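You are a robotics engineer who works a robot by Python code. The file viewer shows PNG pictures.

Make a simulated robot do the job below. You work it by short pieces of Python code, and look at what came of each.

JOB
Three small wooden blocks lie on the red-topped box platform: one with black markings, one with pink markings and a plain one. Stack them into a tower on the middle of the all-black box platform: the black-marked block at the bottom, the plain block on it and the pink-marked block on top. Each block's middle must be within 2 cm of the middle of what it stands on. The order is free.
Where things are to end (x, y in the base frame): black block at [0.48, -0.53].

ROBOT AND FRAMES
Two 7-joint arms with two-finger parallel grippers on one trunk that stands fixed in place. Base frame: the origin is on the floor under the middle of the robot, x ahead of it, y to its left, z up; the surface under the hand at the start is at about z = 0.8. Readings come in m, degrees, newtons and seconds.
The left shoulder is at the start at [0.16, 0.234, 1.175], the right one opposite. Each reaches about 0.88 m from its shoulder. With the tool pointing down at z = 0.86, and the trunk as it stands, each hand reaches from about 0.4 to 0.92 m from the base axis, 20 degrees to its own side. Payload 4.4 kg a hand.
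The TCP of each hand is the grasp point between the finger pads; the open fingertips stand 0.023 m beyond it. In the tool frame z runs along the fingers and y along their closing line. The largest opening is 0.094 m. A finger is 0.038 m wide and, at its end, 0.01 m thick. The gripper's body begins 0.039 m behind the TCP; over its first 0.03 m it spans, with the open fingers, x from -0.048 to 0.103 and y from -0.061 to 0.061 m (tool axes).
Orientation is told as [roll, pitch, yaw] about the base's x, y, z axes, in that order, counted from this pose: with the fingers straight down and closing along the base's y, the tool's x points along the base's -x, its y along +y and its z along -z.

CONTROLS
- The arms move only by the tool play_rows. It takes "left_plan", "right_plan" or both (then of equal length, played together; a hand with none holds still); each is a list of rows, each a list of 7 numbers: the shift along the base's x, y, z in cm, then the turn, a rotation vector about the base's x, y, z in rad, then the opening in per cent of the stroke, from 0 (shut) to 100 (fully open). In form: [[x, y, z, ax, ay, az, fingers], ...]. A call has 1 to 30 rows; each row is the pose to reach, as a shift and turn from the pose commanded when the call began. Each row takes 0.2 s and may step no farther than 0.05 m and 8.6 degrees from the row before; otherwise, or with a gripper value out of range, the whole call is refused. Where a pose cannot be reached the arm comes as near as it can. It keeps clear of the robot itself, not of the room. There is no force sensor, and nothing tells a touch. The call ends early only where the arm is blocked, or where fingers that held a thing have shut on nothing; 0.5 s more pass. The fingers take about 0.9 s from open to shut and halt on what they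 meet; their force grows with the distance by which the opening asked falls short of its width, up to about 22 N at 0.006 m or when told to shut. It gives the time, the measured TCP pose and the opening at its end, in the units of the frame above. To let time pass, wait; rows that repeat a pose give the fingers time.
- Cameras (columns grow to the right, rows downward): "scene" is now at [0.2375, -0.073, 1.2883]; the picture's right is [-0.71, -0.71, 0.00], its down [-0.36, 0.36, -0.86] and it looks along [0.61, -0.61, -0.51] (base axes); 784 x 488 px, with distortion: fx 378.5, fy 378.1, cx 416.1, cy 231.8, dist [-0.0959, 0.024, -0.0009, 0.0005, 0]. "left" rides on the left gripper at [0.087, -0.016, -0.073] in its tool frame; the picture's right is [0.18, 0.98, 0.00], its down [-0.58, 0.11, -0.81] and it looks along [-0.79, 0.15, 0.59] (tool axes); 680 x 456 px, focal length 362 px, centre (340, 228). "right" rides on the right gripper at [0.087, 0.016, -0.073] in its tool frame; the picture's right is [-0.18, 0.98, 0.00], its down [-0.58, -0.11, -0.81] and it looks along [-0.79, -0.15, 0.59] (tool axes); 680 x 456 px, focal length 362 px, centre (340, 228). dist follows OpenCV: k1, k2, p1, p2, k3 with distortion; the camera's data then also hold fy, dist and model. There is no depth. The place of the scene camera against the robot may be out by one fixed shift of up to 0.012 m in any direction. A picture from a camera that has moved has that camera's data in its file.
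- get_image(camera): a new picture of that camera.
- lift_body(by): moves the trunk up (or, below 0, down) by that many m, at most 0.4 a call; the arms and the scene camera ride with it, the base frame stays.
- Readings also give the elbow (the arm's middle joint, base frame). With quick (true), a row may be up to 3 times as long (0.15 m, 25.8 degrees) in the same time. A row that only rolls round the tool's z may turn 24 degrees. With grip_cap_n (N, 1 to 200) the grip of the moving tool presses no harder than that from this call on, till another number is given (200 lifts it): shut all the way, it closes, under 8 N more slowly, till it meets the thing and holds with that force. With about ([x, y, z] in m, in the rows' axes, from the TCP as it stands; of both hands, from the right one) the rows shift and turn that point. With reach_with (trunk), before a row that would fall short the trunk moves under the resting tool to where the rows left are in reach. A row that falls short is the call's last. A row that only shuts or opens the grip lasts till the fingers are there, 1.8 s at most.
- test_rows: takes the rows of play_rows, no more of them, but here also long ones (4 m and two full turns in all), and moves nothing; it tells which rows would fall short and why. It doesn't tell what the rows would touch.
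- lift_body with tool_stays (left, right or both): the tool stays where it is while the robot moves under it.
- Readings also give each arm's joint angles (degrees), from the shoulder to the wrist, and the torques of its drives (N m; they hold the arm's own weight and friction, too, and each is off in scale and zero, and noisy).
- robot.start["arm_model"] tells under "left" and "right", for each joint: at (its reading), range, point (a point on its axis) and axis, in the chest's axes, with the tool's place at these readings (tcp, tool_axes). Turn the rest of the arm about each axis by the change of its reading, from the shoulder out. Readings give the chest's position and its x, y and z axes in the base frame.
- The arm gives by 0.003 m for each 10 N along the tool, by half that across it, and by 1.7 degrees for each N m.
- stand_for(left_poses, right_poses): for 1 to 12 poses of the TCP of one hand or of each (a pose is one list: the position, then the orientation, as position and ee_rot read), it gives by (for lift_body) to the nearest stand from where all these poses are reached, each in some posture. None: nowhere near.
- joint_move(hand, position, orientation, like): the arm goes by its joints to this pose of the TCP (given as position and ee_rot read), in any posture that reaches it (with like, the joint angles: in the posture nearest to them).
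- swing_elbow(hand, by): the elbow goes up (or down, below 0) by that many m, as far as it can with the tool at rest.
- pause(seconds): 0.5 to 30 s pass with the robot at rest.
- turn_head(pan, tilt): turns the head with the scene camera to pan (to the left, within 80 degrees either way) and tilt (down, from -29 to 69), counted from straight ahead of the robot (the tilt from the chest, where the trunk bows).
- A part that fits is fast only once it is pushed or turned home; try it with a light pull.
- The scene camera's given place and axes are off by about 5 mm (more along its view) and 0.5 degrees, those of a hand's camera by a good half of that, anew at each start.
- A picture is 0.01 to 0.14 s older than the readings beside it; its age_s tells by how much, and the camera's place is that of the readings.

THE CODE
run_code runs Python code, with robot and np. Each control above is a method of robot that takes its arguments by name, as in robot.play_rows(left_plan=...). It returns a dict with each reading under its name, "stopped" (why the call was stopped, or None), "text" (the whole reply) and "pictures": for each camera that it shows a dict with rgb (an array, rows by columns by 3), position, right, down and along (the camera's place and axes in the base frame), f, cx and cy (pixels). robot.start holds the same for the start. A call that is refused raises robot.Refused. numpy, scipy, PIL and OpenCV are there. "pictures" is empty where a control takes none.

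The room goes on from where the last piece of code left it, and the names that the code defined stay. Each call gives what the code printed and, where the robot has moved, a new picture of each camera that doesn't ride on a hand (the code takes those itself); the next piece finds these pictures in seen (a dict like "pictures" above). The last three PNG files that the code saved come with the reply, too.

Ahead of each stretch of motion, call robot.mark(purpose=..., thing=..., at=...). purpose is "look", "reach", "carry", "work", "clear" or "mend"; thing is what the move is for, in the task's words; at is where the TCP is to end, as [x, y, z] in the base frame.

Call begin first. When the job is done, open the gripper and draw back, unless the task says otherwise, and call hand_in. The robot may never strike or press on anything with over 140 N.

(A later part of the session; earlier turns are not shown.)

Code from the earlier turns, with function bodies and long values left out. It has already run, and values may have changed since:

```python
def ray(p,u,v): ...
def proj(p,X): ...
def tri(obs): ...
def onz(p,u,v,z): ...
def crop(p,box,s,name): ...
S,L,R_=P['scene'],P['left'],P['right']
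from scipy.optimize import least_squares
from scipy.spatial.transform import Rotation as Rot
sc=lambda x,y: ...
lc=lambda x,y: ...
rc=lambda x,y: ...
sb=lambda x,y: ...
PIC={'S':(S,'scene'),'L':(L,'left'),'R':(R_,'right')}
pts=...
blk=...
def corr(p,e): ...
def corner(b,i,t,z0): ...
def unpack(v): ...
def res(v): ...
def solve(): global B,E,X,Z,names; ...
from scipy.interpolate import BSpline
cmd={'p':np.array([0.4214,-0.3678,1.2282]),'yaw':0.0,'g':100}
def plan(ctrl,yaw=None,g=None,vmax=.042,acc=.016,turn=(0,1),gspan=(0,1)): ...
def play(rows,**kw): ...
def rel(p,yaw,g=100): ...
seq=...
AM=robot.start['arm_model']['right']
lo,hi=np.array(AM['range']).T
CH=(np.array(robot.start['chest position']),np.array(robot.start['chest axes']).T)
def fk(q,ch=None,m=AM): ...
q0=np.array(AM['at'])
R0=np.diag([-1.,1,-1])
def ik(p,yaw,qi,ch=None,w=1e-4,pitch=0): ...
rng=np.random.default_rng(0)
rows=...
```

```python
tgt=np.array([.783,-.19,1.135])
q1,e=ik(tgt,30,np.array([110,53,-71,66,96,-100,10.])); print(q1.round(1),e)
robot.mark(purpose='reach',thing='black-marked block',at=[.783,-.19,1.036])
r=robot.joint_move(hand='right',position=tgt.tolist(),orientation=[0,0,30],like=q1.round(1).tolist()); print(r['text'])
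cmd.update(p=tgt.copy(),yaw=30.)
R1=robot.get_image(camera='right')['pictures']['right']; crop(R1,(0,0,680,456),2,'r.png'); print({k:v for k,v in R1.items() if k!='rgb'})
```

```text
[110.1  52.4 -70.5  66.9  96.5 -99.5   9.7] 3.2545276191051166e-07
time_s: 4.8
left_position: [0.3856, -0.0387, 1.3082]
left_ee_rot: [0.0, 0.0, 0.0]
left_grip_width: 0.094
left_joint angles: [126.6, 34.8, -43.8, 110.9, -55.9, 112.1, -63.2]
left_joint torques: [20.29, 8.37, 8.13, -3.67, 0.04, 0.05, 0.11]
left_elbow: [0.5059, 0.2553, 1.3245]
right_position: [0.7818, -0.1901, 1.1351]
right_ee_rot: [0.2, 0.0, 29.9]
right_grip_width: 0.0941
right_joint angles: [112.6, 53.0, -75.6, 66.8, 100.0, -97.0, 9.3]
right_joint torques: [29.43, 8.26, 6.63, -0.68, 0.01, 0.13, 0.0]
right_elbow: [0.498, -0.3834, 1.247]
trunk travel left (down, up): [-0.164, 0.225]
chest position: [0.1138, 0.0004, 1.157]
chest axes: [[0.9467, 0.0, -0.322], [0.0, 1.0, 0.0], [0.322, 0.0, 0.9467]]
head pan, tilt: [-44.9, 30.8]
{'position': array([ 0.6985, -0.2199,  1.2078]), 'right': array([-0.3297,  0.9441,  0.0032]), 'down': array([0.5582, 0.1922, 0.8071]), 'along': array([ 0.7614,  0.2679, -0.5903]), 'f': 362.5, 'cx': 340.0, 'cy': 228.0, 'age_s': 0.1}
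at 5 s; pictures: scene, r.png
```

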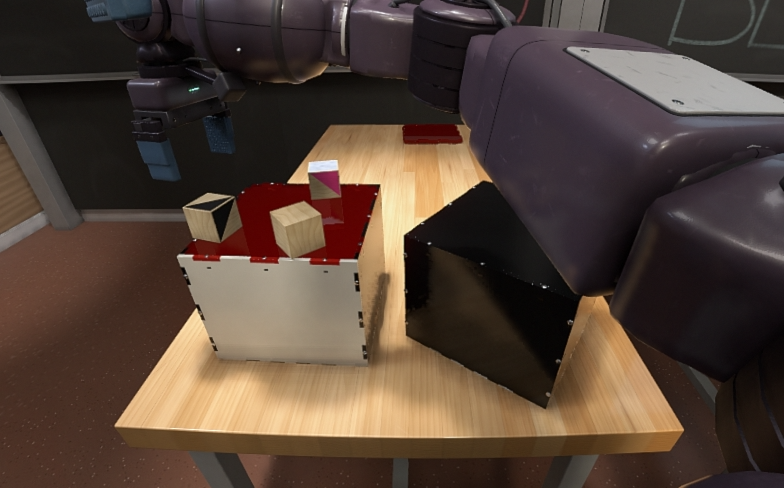

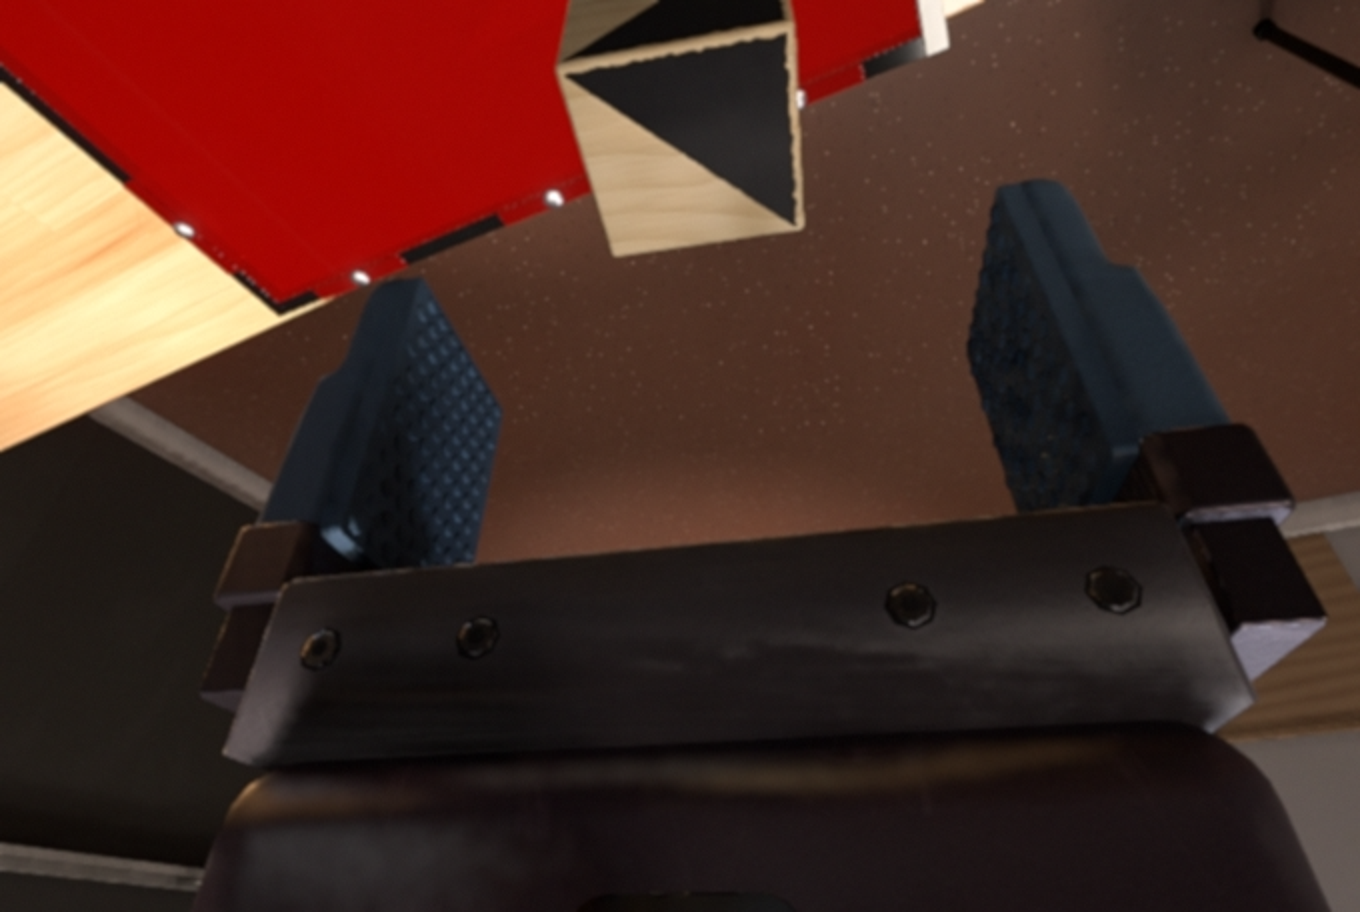

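```python
h=lambda x,y:(x/2,y/2)
PIC['R1']=(R1,'right')
blk['black']+=[('R1',2,1,h(556,68)),('R1',1,1,h(795,21)),('R1',0,1,h(804,229)),('R1',3,1,h(614,257))]
pts['l3']=('rs',{'S':sc(497,313),'R1':h(360,276)})
pts['f3']=('rs',{'S':sc(672,261),'R1':h(184,230)})
pts['l2']=('rs',{'R':rc(943,771),'R1':h(554,198)})
pts['NL'][1]['R1']=h(948,47)
solve()
print(robot.test_rows(right_plan=[rel(*s) for s in seq[1:]])['text'])
```

```text
rms 0.5176087240389532 3.2731841139069693
{'scene': array([-0.009 ,  0.003 ,  0.0028, -0.0009, -0.0035,  0.0006]), 'left': array([ 0.0014,  0.0009,  0.0038, -0.0033,  0.0034,  0.0025]), 'right': array([-0.0015, -0.0003, -0.0041, -0.0018, -0.0016, -0.0012])}
{'r': np.float64(1.0037296288361606), 'b': np.float64(1.0029425371124403), 't': np.float64(0.7987142717636136), 'rs': np.float64(1.0052296288361606), 'bs': np.float64(1.0044425371124404)} [0.00342495 0.00352076 0.00538947]
black [ 0.7846 -0.1883 -1.0575  0.0498  0.0499  0.0506] -60.5903293439146 [0.003  0.0025 0.0057]
plain [ 0.6663 -0.2602 -1.6465  0.0494  0.0508  0.0498] -94.33513968039007 [0.0031 0.0026 0.0105]
pink [ 0.7861 -0.3799 -0.5713  0.0497  0.0498  0.0499] -32.73555377078623 [0.0038 0.0033 0.0136]
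every row is in reach
at 5 s; pictures: scene
```

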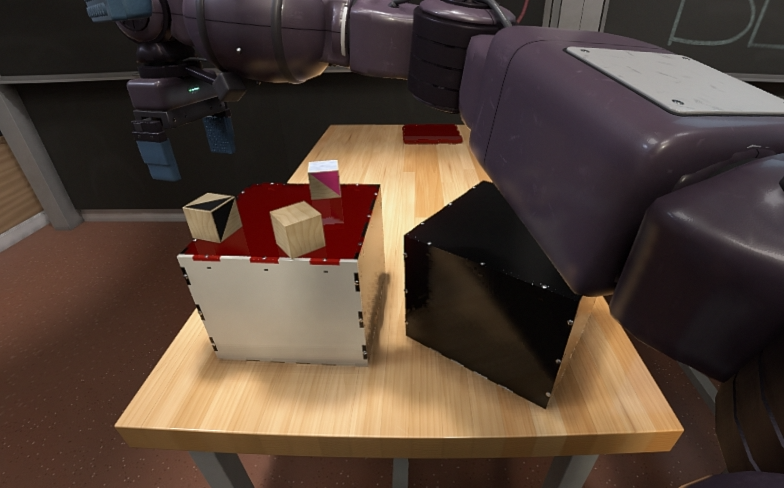

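```python
robot.mark(purpose='reach',thing='black-marked block',at=[.785,-.1885,1.037])
rows=plan([[.785,-.1885,1.037]],yaw=29.5,vmax=.03,acc=.012)
rows.append(rows[-1][:6]+[0])
r=play(rows)
R2=robot.get_image(camera='right')['pictures']['right']; crop(R2,(0,0,680,456),2,'r.png')
```

```text
time_s: 7.8
left_position: [0.387, -0.0383, 1.3086]
left_ee_rot: [0.0, 0.0, 0.0]
left_grip_width: 0.094
left_joint angles: [126.6, 34.8, -43.8, 110.9, -55.9, 112.1, -63.2]
left_joint torques: [21.1, 8.48, 8.85, -3.31, 0.06, -0.01, -0.03]
left_elbow: [0.5059, 0.2553, 1.3245]
right_position: [0.7856, -0.1879, 1.0365]
right_ee_rot: [0.3, 0.0, 29.4]
right_grip_width: 0.0506
right_joint angles: [105.1, 51.9, -77.4, 69.6, 96.5, -88.8, 11.1]
right_joint torques: [30.5, 9.66, 6.91, -0.15, 0.04, -0.02, 0.03]
right_elbow: [0.5043, -0.3866, 1.2017]
right joints allow a turn about the tool's z of: [160.0, -180.0]
trunk travel left (down, up): [-0.164, 0.225]
chest position: [0.1142, 0.0004, 1.1569]
chest axes: [[0.9466, 0.0, -0.3225], [0.0, 1.0, 0.0], [0.3225, 0.0, 0.9466]]
head pan, tilt: [-44.9, 30.8]
cmd {'p': array([ 0.785 , -0.1885,  1.037 ]), 'yaw': np.float64(29.5), 'g': 0}
at 8 s; pictures: scene, r.png
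```

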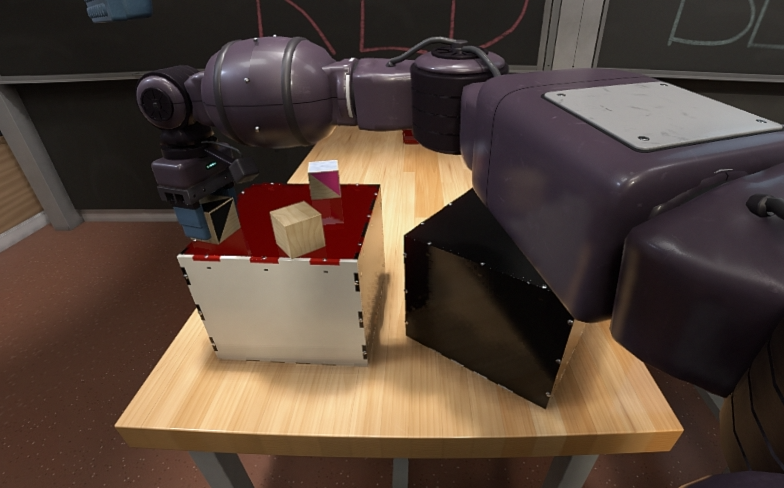

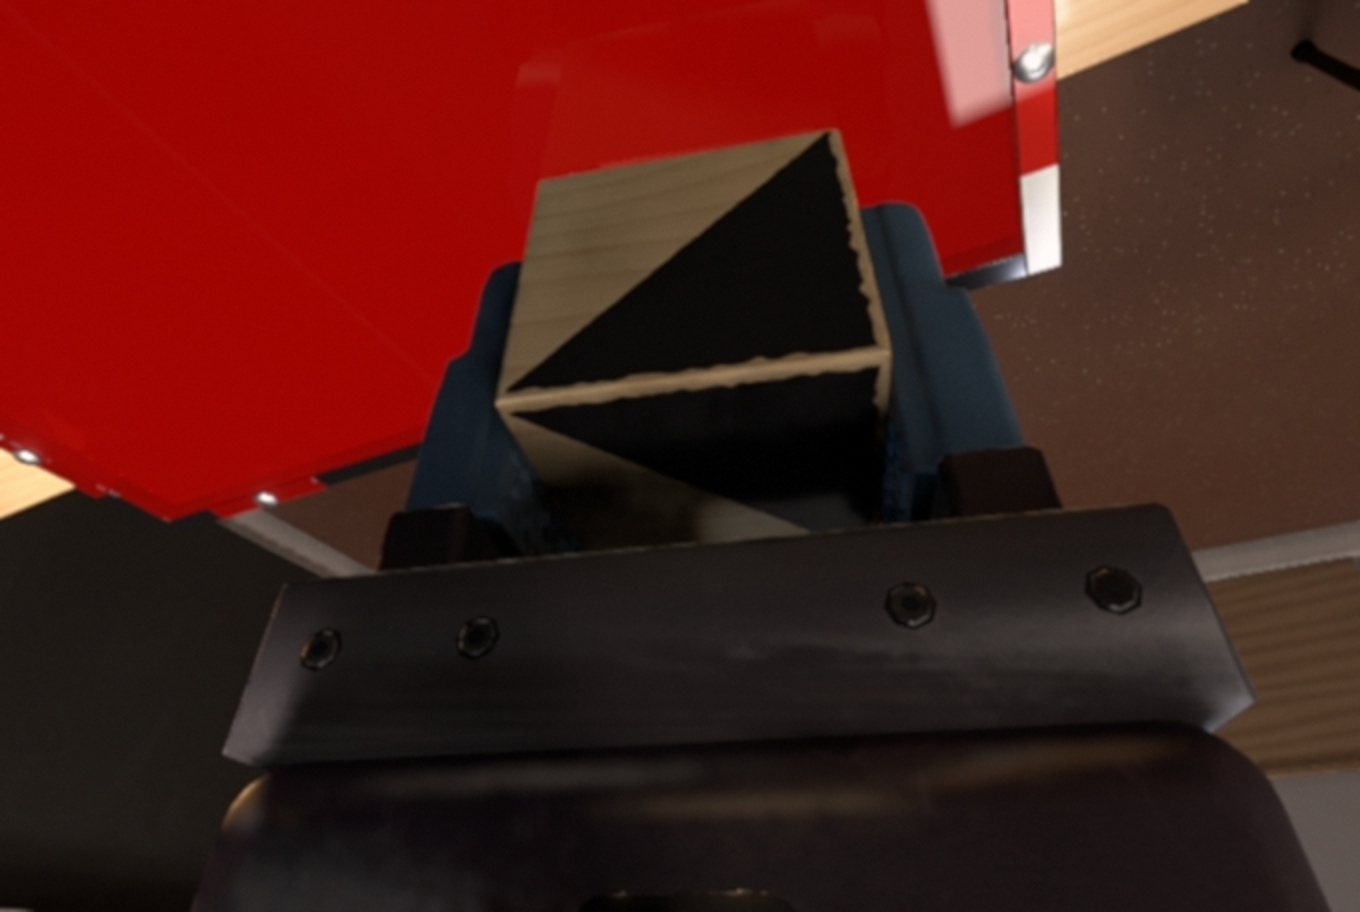

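```python
PIC['R2']=(R2,'right')
pts['l3'][1]['R2']=h(266,498); pts['f3'][1]['R2']=h(28,457); pts['NL'][1]['R2']=h(1062,267); pts['s3'][1]['R2']=h(1033,62)
solve()
Sc=corr(S,E['scene'])
cs=np.array([onz(Sc,*sb(*q),Z['b']) for q in [(57,301),(374,83),(924,229),(765,555)]]); print(cs,cs.mean(0))
print(np.mean([onz(Sc,*sb(*q),Z['bs']) for q in [(370,414),(241,176),(626,149),(851,364)]],0))
c=corr(R2,E['right'])
print([onz(c,*h(*q),Z['r']+t*.0506).round(4) for q,t in [((539,181),0),((838,128),0),((496,403),1),((890,353),1)]])
print([corner(B['black'],i,0,Z['r']).round(4) for i in (2,1)])
rows=plan([[.785,-.1885,1.135],[.70,-.28,1.14],[.481,-.526,1.125],[.481,-.526,1.0365]],yaw=0,turn=(.12,.8),acc=.012)
print(len(rows),np.round(rows,2)); print(robot.test_rows(right_plan=rows)['text'])
```

```text
rms 0.7590484746329577 4.918650534710831
{'scene': array([-0.0077,  0.0024,  0.0039, -0.0015, -0.0048, -0.0003]), 'left': array([ 0.0003,  0.0011,  0.0039, -0.003 ,  0.0037,  0.002 ]), 'right': array([-0.0039, -0.0005, -0.003 , -0.0036, -0.0011, -0.0012])}
{'r': np.float64(1.00210715517815), 'b': np.float64(1.0015181211272486), 't': np.float64(0.7954223336272868), 'rs': np.float64(1.00360715517815), 'bs': np.float64(1.0030181211272486)} [0.00277048 0.00295481 0.0045434 ]
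black [ 0.7868 -0.1899 -1.0577  0.0501  0.0502  0.0508] -60.599274013316844 [0.0026 0.0029 0.0056]
plain [ 0.6685 -0.2622 -1.645   0.0495  0.0511  0.05  ] -94.25198356634523 [0.0026 0.0029 0.0106]
pink [ 0.7891 -0.3823 -0.5707  0.0498  0.0501  0.05  ] -32.69728343475226 [0.0032 0.0035 0.0135]
[[ 0.58661065 -0.38190894  1.00151812]
 [ 0.62562582 -0.62310982  1.00151812]
 [ 0.38293043 -0.66434473  1.00151812]
 [ 0.34284409 -0.4295102   1.00151812]] [ 0.48450275 -0.52471842  1.00151812]
[ 0.48395796 -0.52229812  1.00301812]
[array([ 0.7766, -0.2193,  1.0021]), array([ 0.7519, -0.1758,  1.0021]), array([ 0.7751, -0.2193,  1.0527]), array([ 0.7511, -0.1767,  1.0527])]
[array([ 0.7773, -0.2241,  1.0021]), array([ 0.7527, -0.1804,  1.0021])]
17 [[-1.000e-02 -1.000e-02  7.500e-01  0.000e+00  0.000e+00 -0.000e+00
   0.000e+00]
 [-9.000e-02 -1.000e-01  2.660e+00  0.000e+00  0.000e+00 -0.000e+00
   0.000e+00]
 [-5.200e-01 -5.600e-01  5.690e+00  0.000e+00  0.000e+00 -0.000e+00
   0.000e+00]
 [-2.050e+00 -2.210e+00  9.010e+00  0.000e+00  0.000e+00 -4.000e-02
   0.000e+00]
 [-4.740e+00 -5.100e+00  1.007e+01  0.000e+00  0.000e+00 -9.000e-02
   0.000e+00]
 [-7.550e+00 -8.180e+00  1.011e+01  0.000e+00  0.000e+00 -1.500e-01
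   0.000e+00]
 [-1.035e+01 -1.127e+01  1.004e+01  0.000e+00  0.000e+00 -2.100e-01
   0.000e+00]
 [-1.313e+01 -1.437e+01  9.930e+00  0.000e+00  0.000e+00 -2.600e-01
   0.000e+00]
 [-1.591e+01 -1.748e+01  9.780e+00  0.000e+00  0.000e+00 -3.200e-01
   0.000e+00]
 [-1.868e+01 -2.059e+01  9.600e+00  0.000e+00  0.000e+00 -3.700e-01
   0.000e+00]
 [-2.145e+01 -2.369e+01  9.330e+00  0.000e+00  0.000e+00 -4.300e-01
   0.000e+00]
 [-2.418e+01 -2.677e+01  8.690e+00  0.000e+00  0.000e+00 -4.800e-01
   0.000e+00]
 [-2.682e+01 -2.973e+01  7.420e+00  0.000e+00  0.000e+00 -5.100e-01
   0.000e+00]
 [-2.905e+01 -3.224e+01  5.160e+00  0.000e+00  0.000e+00 -5.100e-01
   0.000e+00]
 [-3.012e+01 -3.344e+01  2.550e+00  0.000e+00  0.000e+00 -5.100e-01
   0.000e+00]
 [-3.038e+01 -3.373e+01  6.900e-01  0.000e+00  0.000e+00 -5.100e-01
   0.000e+00]
 [-3.040e+01 -3.375e+01 -5.000e-02  0.000e+00  0.000e+00 -5.100e-01
   0.000e+00]]
every row is in reach
at 8 s; pictures: scene
```

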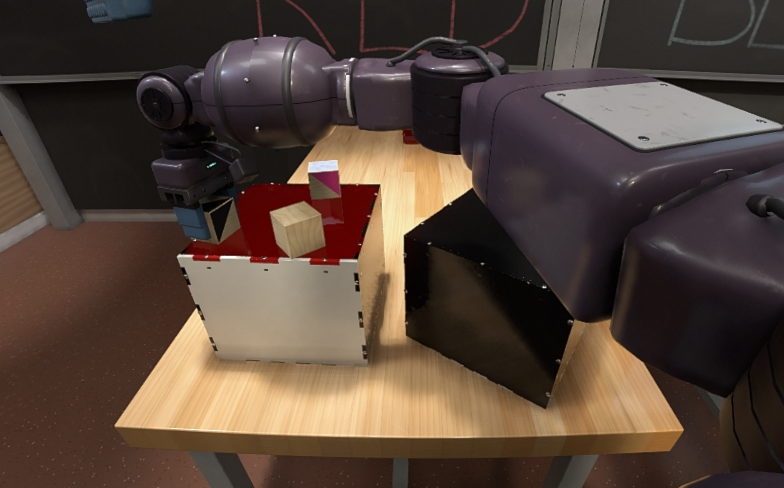

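```python
T=np.array([.481,-.527])
robot.mark(purpose='carry',thing='black-marked block',at=[*T,1.036])
rows=plan([[.785,-.1885,1.135],[.70,-.28,1.14],[*T,1.125],[*T,1.06],[*T,1.036]],yaw=0,turn=(.12,.8),acc=.011)
r=play(rows)
R3=robot.get_image(camera='right')['pictures']['right']; crop(R3,(0,0,680,456),2,'r.png')
```

```text
time_s: 11.9
left_position: [0.3867, -0.0378, 1.3084]
left_ee_rot: [0.0, 0.0, 0.0]
left_grip_width: 0.094
left_joint angles: [126.2, 34.9, -43.9, 111.0, -56.0, 112.0, -63.3]
left_joint torques: [20.87, 8.61, 8.22, -3.46, 0.04, 0.03, 0.01]
left_elbow: [0.5039, 0.2547, 1.3244]
right_position: [0.4806, -0.5281, 1.0375]
right_ee_rot: [0.1, 0.0, 0.0]
right_grip_width: 0.0506
right_joint angles: [93.7, 119.0, -86.0, 116.3, 104.2, -74.6, 16.6]
right_joint torques: [6.32, 7.1, 5.11, -1.15, -0.16, 0.49, -0.03]
right_elbow: [0.1536, -0.5903, 1.283]
right joints allow a turn about the tool's z of: [150.0, -190.0]
trunk travel left (down, up): [-0.164, 0.225]
chest position: [0.1128, 0.0014, 1.1572]
chest axes: [[0.9476, -0.0002, -0.3194], [0.0001, 1.0, -0.0004], [0.3194, 0.0004, 0.9476]]
head pan, tilt: [-44.9, 30.8]
cmd {'p': array([ 0.481, -0.527,  1.036]), 'yaw': np.float64(-3.552713678800501e-15), 'g': 0.0}
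at 12 s; pictures: scene, r.png
```

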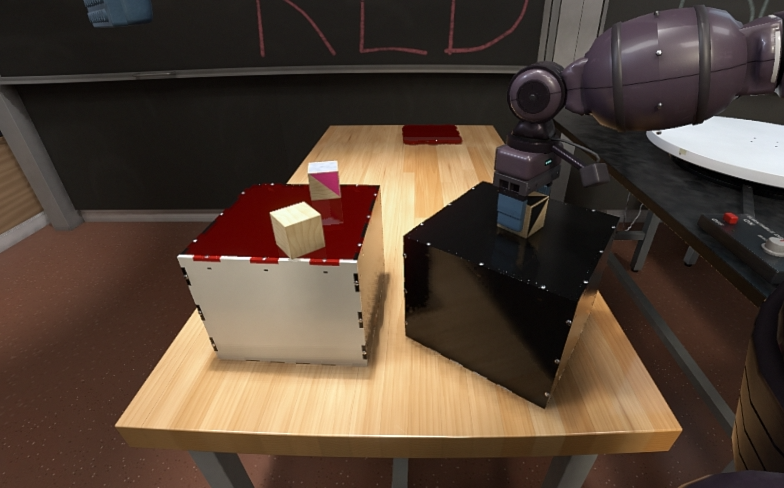

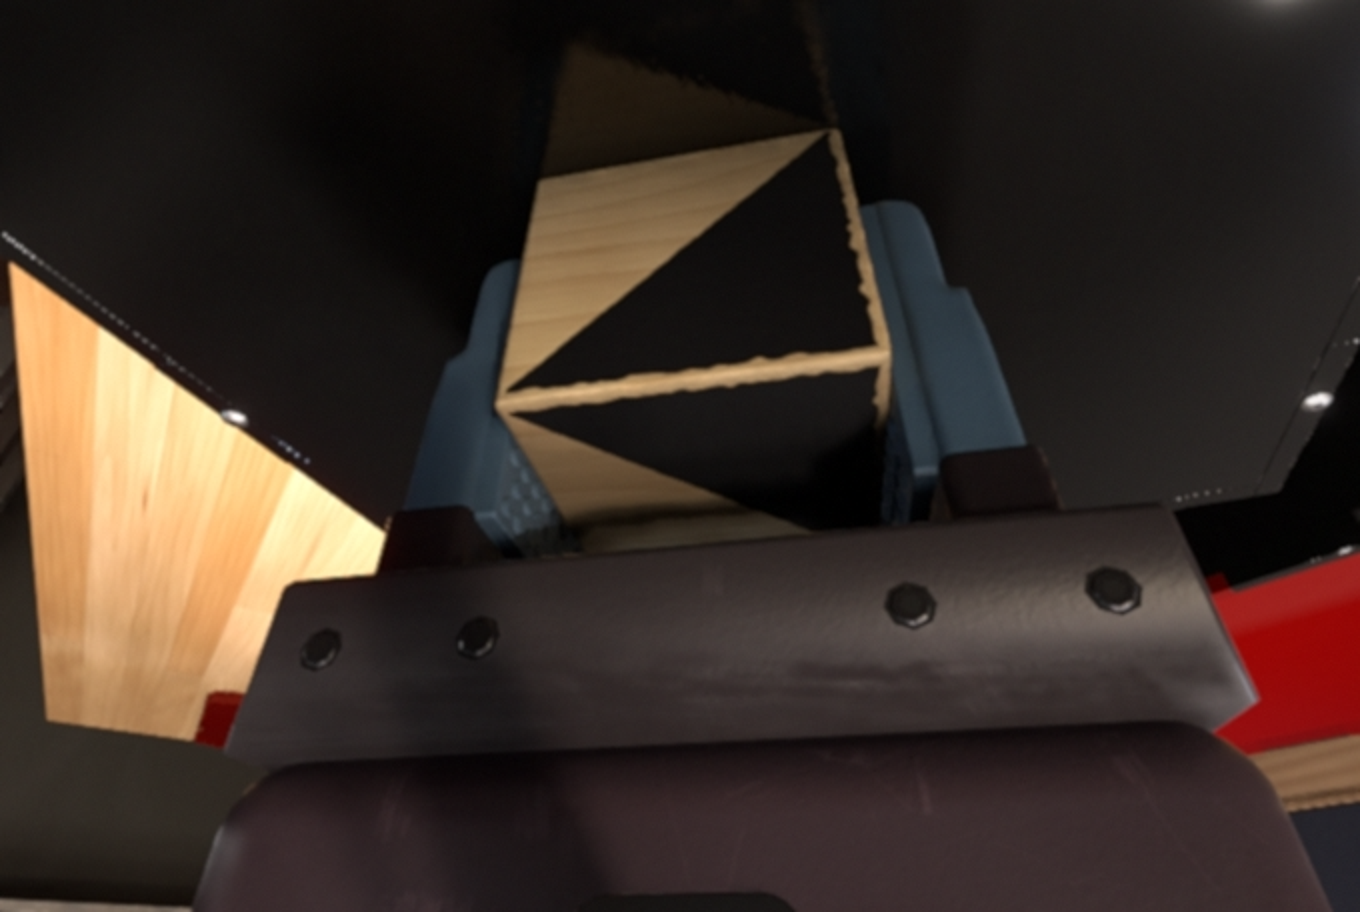

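```python
robot.mark(purpose='clear',thing='black-marked block',at=[*T,1.036])
play([[0,0,0,0,0,0,100]])
robot.mark(purpose='reach',thing='plain block',at=[.667,-.260,1.037])
rows=plan([[*T,1.13],[.56,-.41,1.14],[.667,-.260,1.135],[.667,-.260,1.105]],yaw=-4.3,turn=(.2,.9),acc=.014)
t=robot.test_rows(right_plan=rows)['text']; print(t)
if t.startswith('every'):
    r=play(rows)
    R4=robot.get_image(camera='right')['pictures']['right']; crop(R4,(0,0,680,456),2,'r.png')
```

```text
time_s: 12.9
left_position: [0.3871, -0.0384, 1.3086]
left_ee_rot: [0.0, 0.0, 0.0]
left_grip_width: 0.094
left_joint angles: [126.4, 34.8, -43.9, 110.9, -56.0, 112.0, -63.2]
left_joint torques: [20.07, 7.63, 8.41, -3.61, 0.14, 0.07, 0.08]
left_elbow: [0.5039, 0.2547, 1.3244]
right_position: [0.4832, -0.5278, 1.0344]
right_ee_rot: [0.1, 0.1, 0.0]
right_grip_width: 0.0941
right_joint angles: [93.5, 118.8, -86.1, 116.2, 104.1, -74.3, 16.7]
right_joint torques: [8.26, 8.48, 6.78, -1.45, 0.05, -0.06, 0.03]
right_elbow: [0.1544, -0.5935, 1.2834]
right joints allow a turn about the tool's z of: [150.0, -190.0]
trunk travel left (down, up): [-0.164, 0.225]
chest position: [0.1135, -0.0002, 1.157]
chest axes: [[0.9471, 0.0, -0.3208], [0.0, 1.0, 0.0001], [0.3208, -0.0001, 0.9471]]
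head pan, tilt: [-44.9, 30.8]
cmd {'p': array([ 0.481, -0.527,  1.036]), 'yaw': np.float64(-3.552713678800501e-15), 'g': 100}
every row is in reach
time_s: 15.9
left_position: [0.3865, -0.038, 1.309]
left_ee_rot: [0.0, 0.0, 0.0]
left_grip_width: 0.094
left_joint angles: [126.7, 35.1, -44.2, 110.9, -55.8, 111.8, -63.4]
left_joint torques: [19.94, 7.64, 8.16, -3.71, 0.14, 0.04, 0.09]
left_elbow: [0.501, 0.255, 1.3252]
right_position: [0.6692, -0.2592, 1.106]
right_ee_rot: [0.0, 0.0, -4.1]
right_grip_width: 0.0941
right_joint angles: [106.9, 74.1, -74.8, 98.4, 102.7, -92.0, 52.8]
right_joint torques: [23.33, 7.88, 7.47, -1.0, 0.02, 0.13, -0.04]
right_elbow: [0.4193, -0.4964, 1.2497]
right joints allow a turn about the tool's z of: [120.0, -220.0]
trunk travel left (down, up): [-0.164, 0.225]
chest position: [0.1133, 0.0001, 1.1568]
chest axes: [[0.9471, 0.0001, -0.321], [-0.0001, 1.0, -0.0001], [0.321, 0.0001, 0.9471]]
head pan, tilt: [-44.9, 30.8]
cmd {'p': array([ 0.667, -0.26 ,  1.105]), 'yaw': np.float64(-4.3), 'g': 100.0}
at 16 s; pictures: scene, r.png
```

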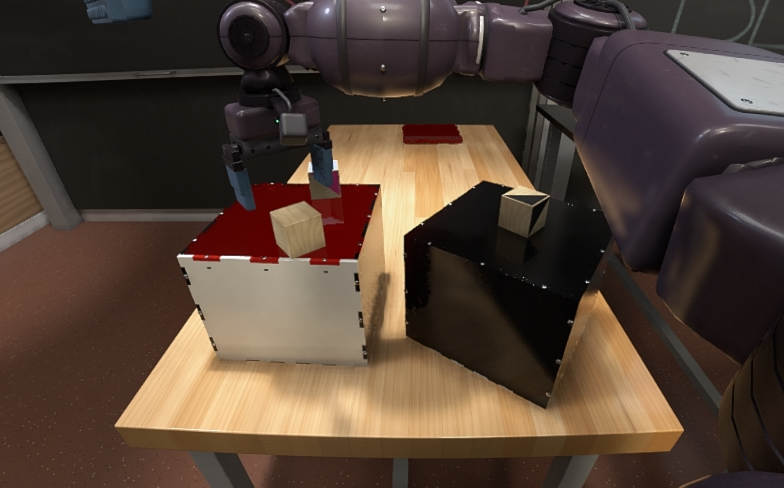

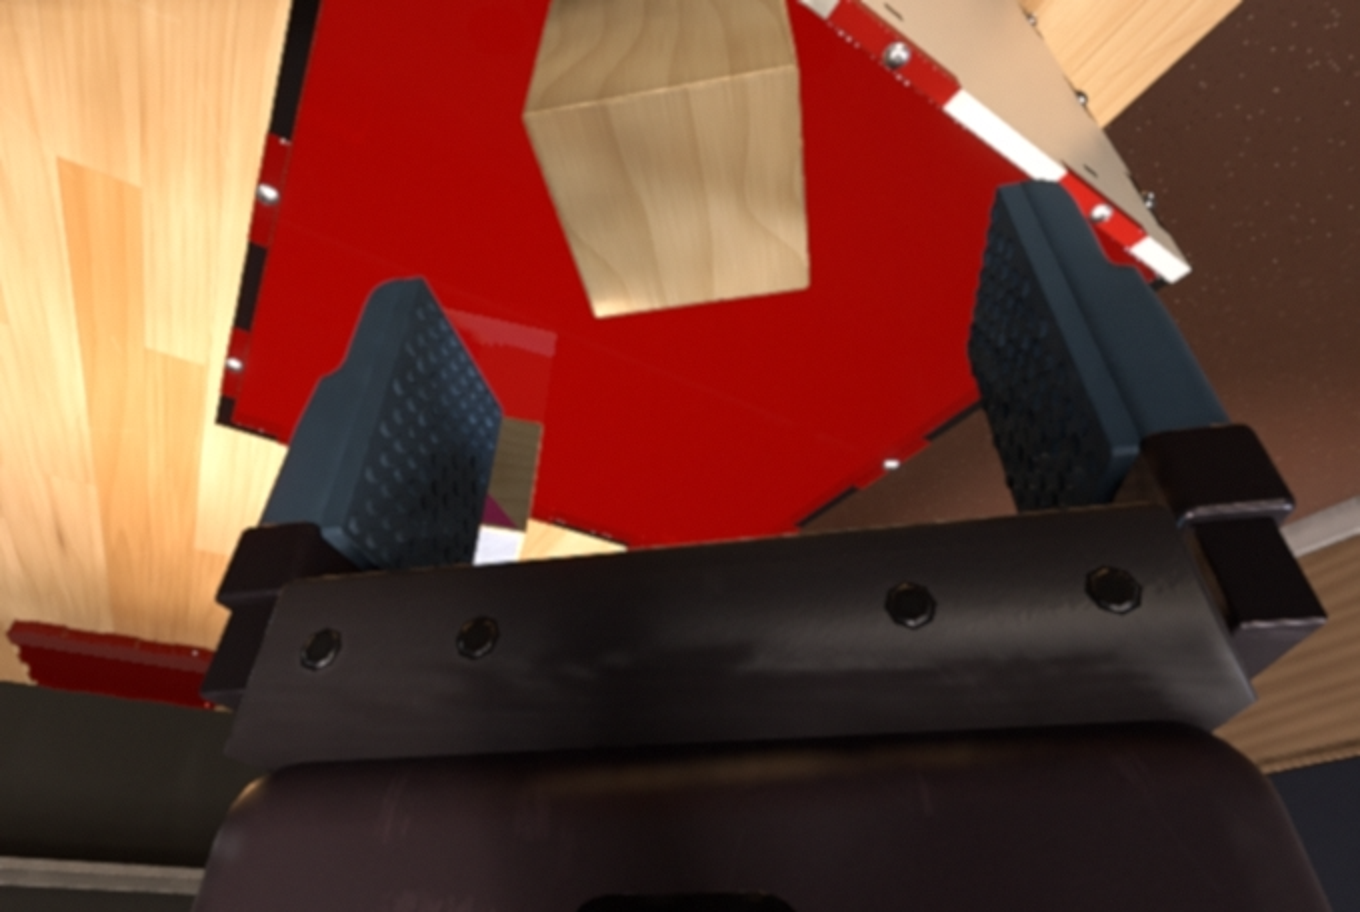

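```python
c=corr(R4,E['right'])
q=np.array([onz(c,*h(*u),Z['r']+.0503) for u in [(809,288),(798,65),(524,116),(596,318)]]); print(q.round(4),q.mean(0))
for i in range(4):
    d=q[(i+1)%4]-q[i]; print(np.linalg.norm(d).round(4),np.degrees(np.arctan2(d[1],d[0])).round(1))
print(R4['position'])
S1=seen['scene']; crop(S1,(470,160,580,260),8,'s.png')
```

```text
[[ 0.6962 -0.2387  1.0524]
 [ 0.6457 -0.2347  1.0524]
 [ 0.6419 -0.2845  1.0524]
 [ 0.6924 -0.2891  1.0524]] [ 0.6690413  -0.26175347  1.05240716]
0.0507 175.5
0.05 -94.3
0.0507 -5.1
0.0505 85.6
[ 0.5843 -0.2358  1.18  ]
at 16 s; pictures: s.png
```

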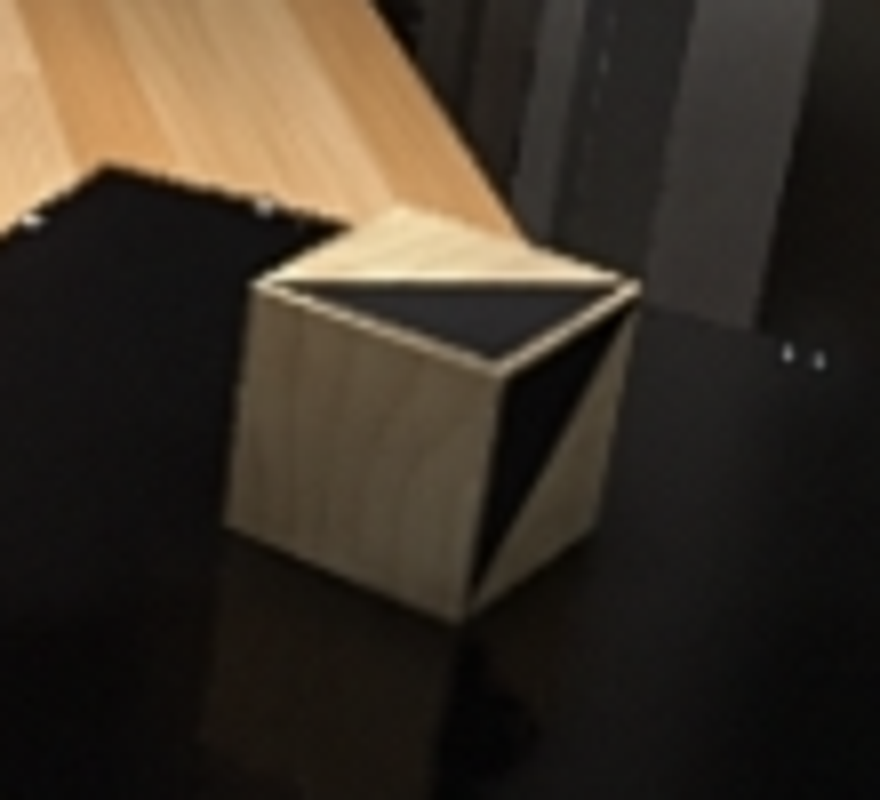

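```python
robot.mark(purpose='reach',thing='plain block',at=[.668,-.263,1.037])
rows=plan([[.668,-.263,1.037]],yaw=-4.5,vmax=.03,acc=.012)
rows.append(rows[-1][:6]+[0])
r=play(rows)
R5=robot.get_image(camera='right')['pictures']['right']; crop(R5,(0,0,680,456),2,'r.png')
c=corr(S1,E['scene'])
q=np.array([onz(c,470+u/8,160+v/8,Z['b']+.0505) for u,v in [(250,286),(499,376),(643,286),(402,205)]]); print(q.round(4),q.mean(0))
```

```text
time_s: 18.9
left_position: [0.387, -0.0383, 1.3086]
left_ee_rot: [0.0, 0.0, 0.0]
left_grip_width: 0.094
left_joint angles: [126.7, 35.1, -44.2, 110.9, -55.8, 111.8, -63.4]
left_joint torques: [21.61, 7.98, 8.14, -4.2, 0.2, 0.1, -0.07]
left_elbow: [0.501, 0.255, 1.3252]
right_position: [0.6672, -0.2635, 1.0358]
right_ee_rot: [0.1, 0.1, -4.7]
right_grip_width: 0.0505
right_joint angles: [100.2, 73.6, -76.1, 100.6, 98.0, -85.7, 53.9]
right_joint torques: [23.92, 9.1, 7.44, -0.51, 0.01, -0.01, 0.02]
right_elbow: [0.4177, -0.5052, 1.2197]
right joints allow a turn about the tool's z of: [120.0, -220.0]
trunk travel left (down, up): [-0.164, 0.225]
chest position: [0.1135, -0.0001, 1.1568]
chest axes: [[0.947, 0.0, -0.3213], [0.0, 1.0, 0.0], [0.3213, 0.0, 0.947]]
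head pan, tilt: [-44.9, 30.8]
cmd {'p': array([ 0.668, -0.263,  1.037]), 'yaw': np.float64(-4.5), 'g': 0}
[[ 0.5073 -0.4997  1.052 ]
 [ 0.457  -0.5004  1.052 ]
 [ 0.4571 -0.5512  1.052 ]
 [ 0.5074 -0.5507  1.052 ]] [ 0.48219444 -0.52549423  1.05201812]
at 19 s; pictures: scene, r.png
```

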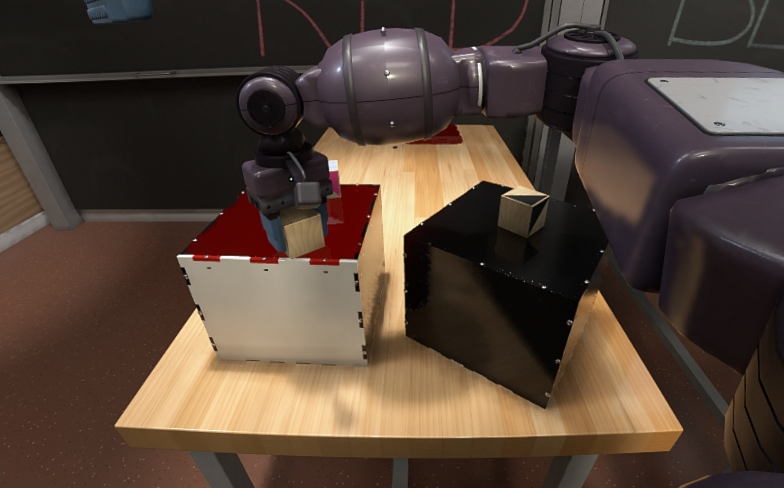

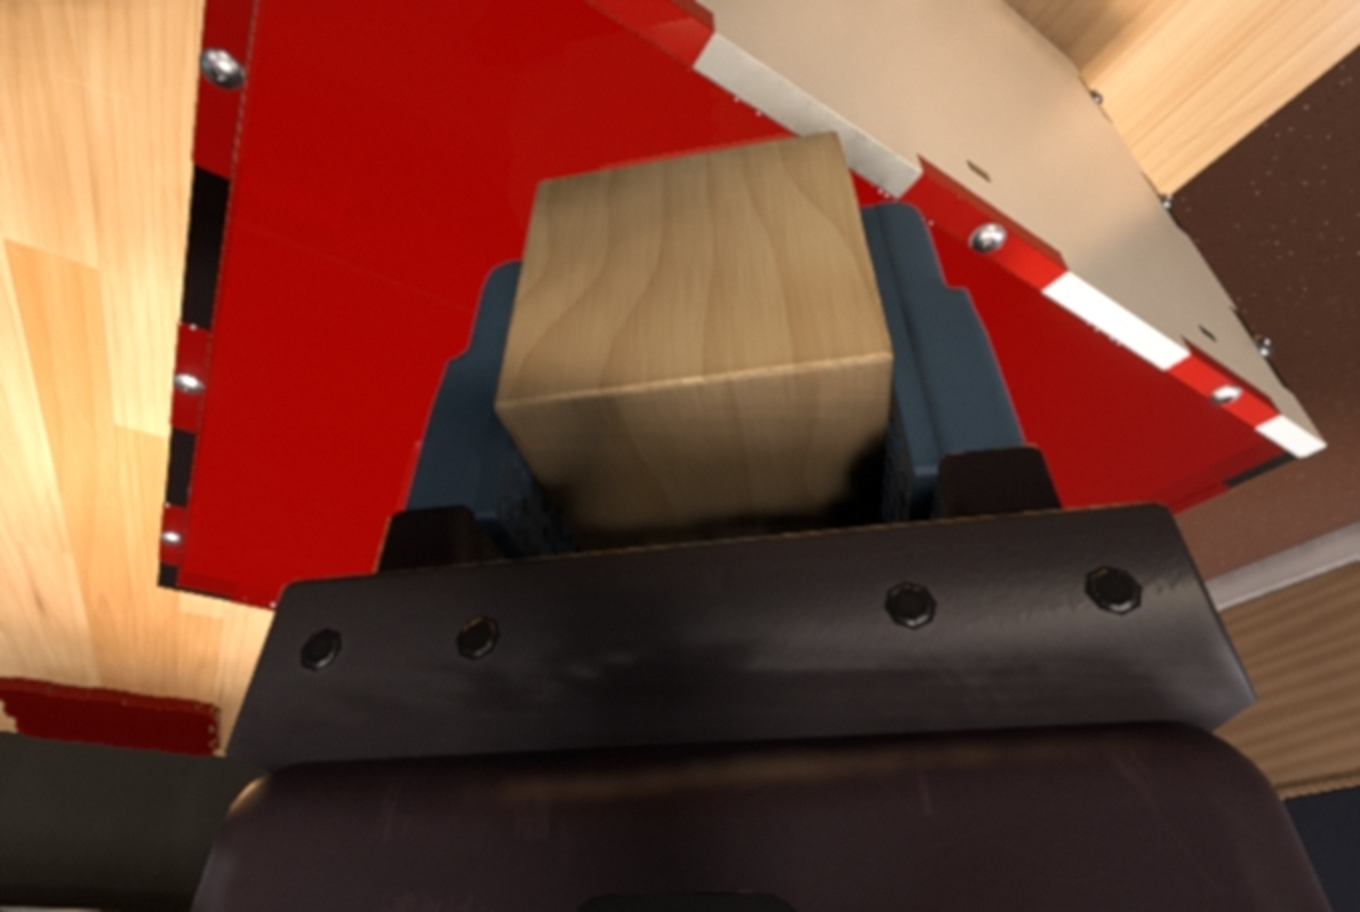

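```python
robot.mark(purpose='carry',thing='plain block',at=[*T,1.0875])
rows=plan([[.668,-.263,1.11],[.58,-.39,1.15],[*T,1.15],[*T,1.11],[*T,1.0875]],yaw=0,turn=(.12,.8),acc=.010)
t=robot.test_rows(right_plan=rows)['text']; print(t)
if t.startswith('every'):
    r=play(rows)
    R6=robot.get_image(camera='right')['pictures']['right']; crop(R6,(0,0,680,456),2,'r.png')
    crop(robot.get_image(camera='scene')['pictures']['scene'],(460,120,600,260),6,'s.png')
```

```text
every row is in reach
time_s: 22.2
left_position: [0.3866, -0.0383, 1.3089]
left_ee_rot: [0.0, 0.0, 0.0]
left_grip_width: 0.094
left_joint angles: [126.6, 35.1, -44.2, 111.0, -55.8, 111.8, -63.4]
left_joint torques: [20.06, 8.05, 8.29, -3.7, -0.06, 0.0, -0.05]
left_elbow: [0.501, 0.255, 1.3252]
right_position: [0.4805, -0.5261, 1.0875]
right_ee_rot: [0.0, 0.0, 0.0]
right_grip_width: 0.0505
right_joint angles: [96.9, 120.6, -81.2, 115.4, 107.1, -82.4, 16.1]
right_joint torques: [7.82, 6.51, 7.11, -1.95, 0.11, -0.06, 0.01]
right_elbow: [0.1424, -0.5934, 1.2852]
right joints allow a turn about the tool's z of: [150.0, -190.0]
trunk travel left (down, up): [-0.164, 0.225]
chest position: [0.1133, -0.0001, 1.1569]
chest axes: [[0.9472, -0.0001, -0.3207], [0.0001, 1.0, 0.0], [0.3207, 0.0, 0.9472]]
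head pan, tilt: [-44.9, 30.8]
cmd {'p': array([ 0.481 , -0.527 ,  1.0875]), 'yaw': np.float64(0.0), 'g': 0.0}
at 22 s; pictures: scene, r.png, s.png
```

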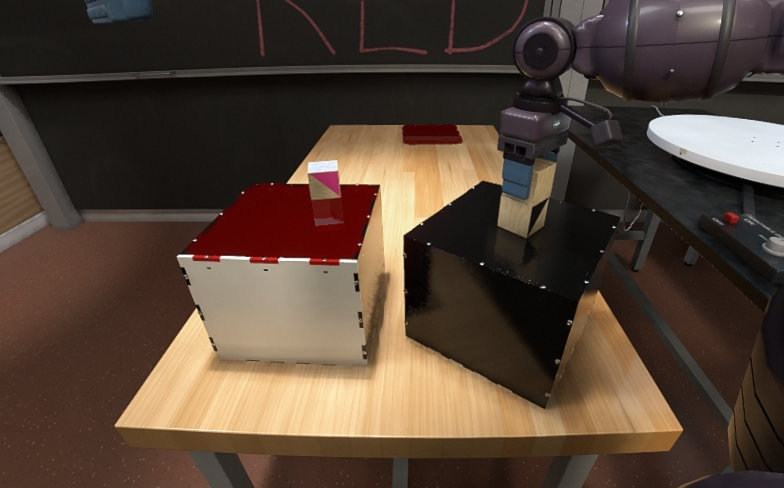

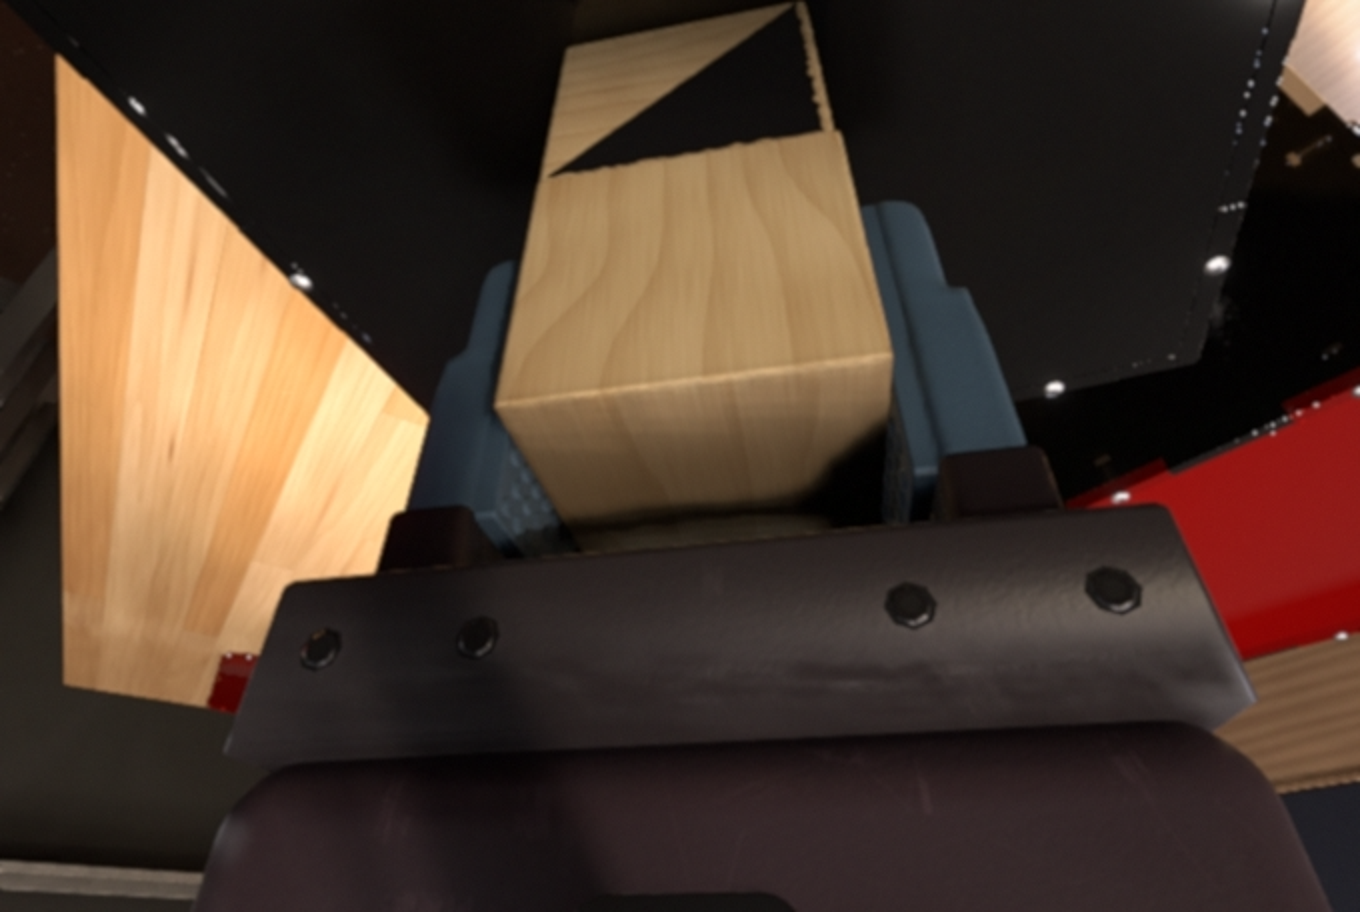

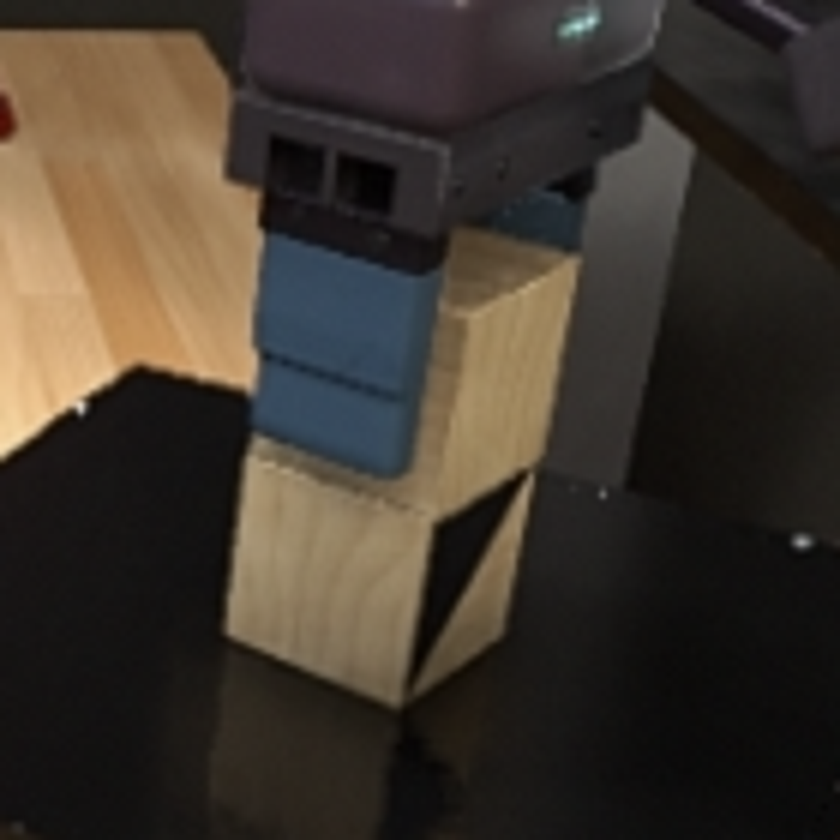

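```python
robot.mark(purpose='clear',thing='plain block',at=[*T,1.0875])
play([[0,0,0,0,0,0,100]])
robot.mark(purpose='reach',thing='pink-marked block',at=[.789,-.383,1.037])
rows=plan([[*T,1.175],[.60,-.48,1.175],[.789,-.383,1.14],[.789,-.383,1.105]],yaw=-32.7,turn=(.25,.9),acc=.014)
t=robot.test_rows(right_plan=rows)['text']; print(t)
if t.startswith('every'):
    r=play(rows)
    R7=robot.get_image(camera='right')['pictures']['right']; crop(R7,(0,0,680,456),2,'r.png')
```

```text
time_s: 23.4
left_position: [0.387, -0.0383, 1.3086]
left_ee_rot: [0.0, 0.0, 0.0]
left_grip_width: 0.094
left_joint angles: [126.6, 35.1, -44.2, 111.0, -55.8, 111.8, -63.4]
left_joint torques: [21.22, 7.57, 7.74, -4.03, 0.05, 0.04, 0.0]
left_elbow: [0.501, 0.255, 1.3252]
right_position: [0.4808, -0.5261, 1.0875]
right_ee_rot: [0.0, 0.1, 0.1]
right_grip_width: 0.0937
right_joint angles: [96.9, 120.6, -81.2, 115.4, 107.2, -82.5, 16.1]
right_joint torques: [7.92, 7.38, 6.89, -1.76, 0.0, -0.07, 0.04]
right_elbow: [0.1434, -0.5928, 1.2854]
right joints allow a turn about the tool's z of: [150.0, -190.0]
trunk travel left (down, up): [-0.164, 0.225]
chest position: [0.1135, -0.0001, 1.1569]
chest axes: [[0.947, 0.0, -0.3211], [0.0, 1.0, 0.0], [0.3211, 0.0, 0.947]]
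head pan, tilt: [-44.9, 30.8]
cmd {'p': array([ 0.481 , -0.527 ,  1.0875]), 'yaw': np.float64(0.0), 'g': 100}
every row is in reach
time_s: 26.5
left_position: [0.3871, -0.0381, 1.3087]
left_ee_rot: [0.0, 0.0, 0.0]
left_grip_width: 0.094
left_joint angles: [126.8, 35.1, -44.1, 110.9, -55.7, 111.8, -63.3]
left_joint torques: [20.69, 7.9, 8.4, -4.45, 0.07, 0.0, 0.05]
left_elbow: [0.5037, 0.2521, 1.3233]
right_position: [0.7895, -0.382, 1.103]
right_ee_rot: [0.2, -0.1, -32.6]
right_grip_width: 0.0937
right_joint angles: [105.4, 66.4, -75.3, 61.6, 98.0, -95.0, 51.6]
right_joint torques: [28.15, 9.74, 6.39, -0.69, -0.01, 0.03, -0.03]
right_elbow: [0.4519, -0.465, 1.2311]
right joints allow a turn about the tool's z of: [120.0, -220.0]
trunk travel left (down, up): [-0.164, 0.225]
chest position: [0.1147, 0.0004, 1.1566]
chest axes: [[0.9463, 0.0001, -0.3233], [-0.0001, 1.0, -0.0001], [0.3233, 0.0001, 0.9463]]
head pan, tilt: [-44.9, 30.8]
cmd {'p': array([ 0.789, -0.383,  1.105]), 'yaw': np.float64(-32.7), 'g': 100.0}
at 26 s; pictures: scene, r.png
```

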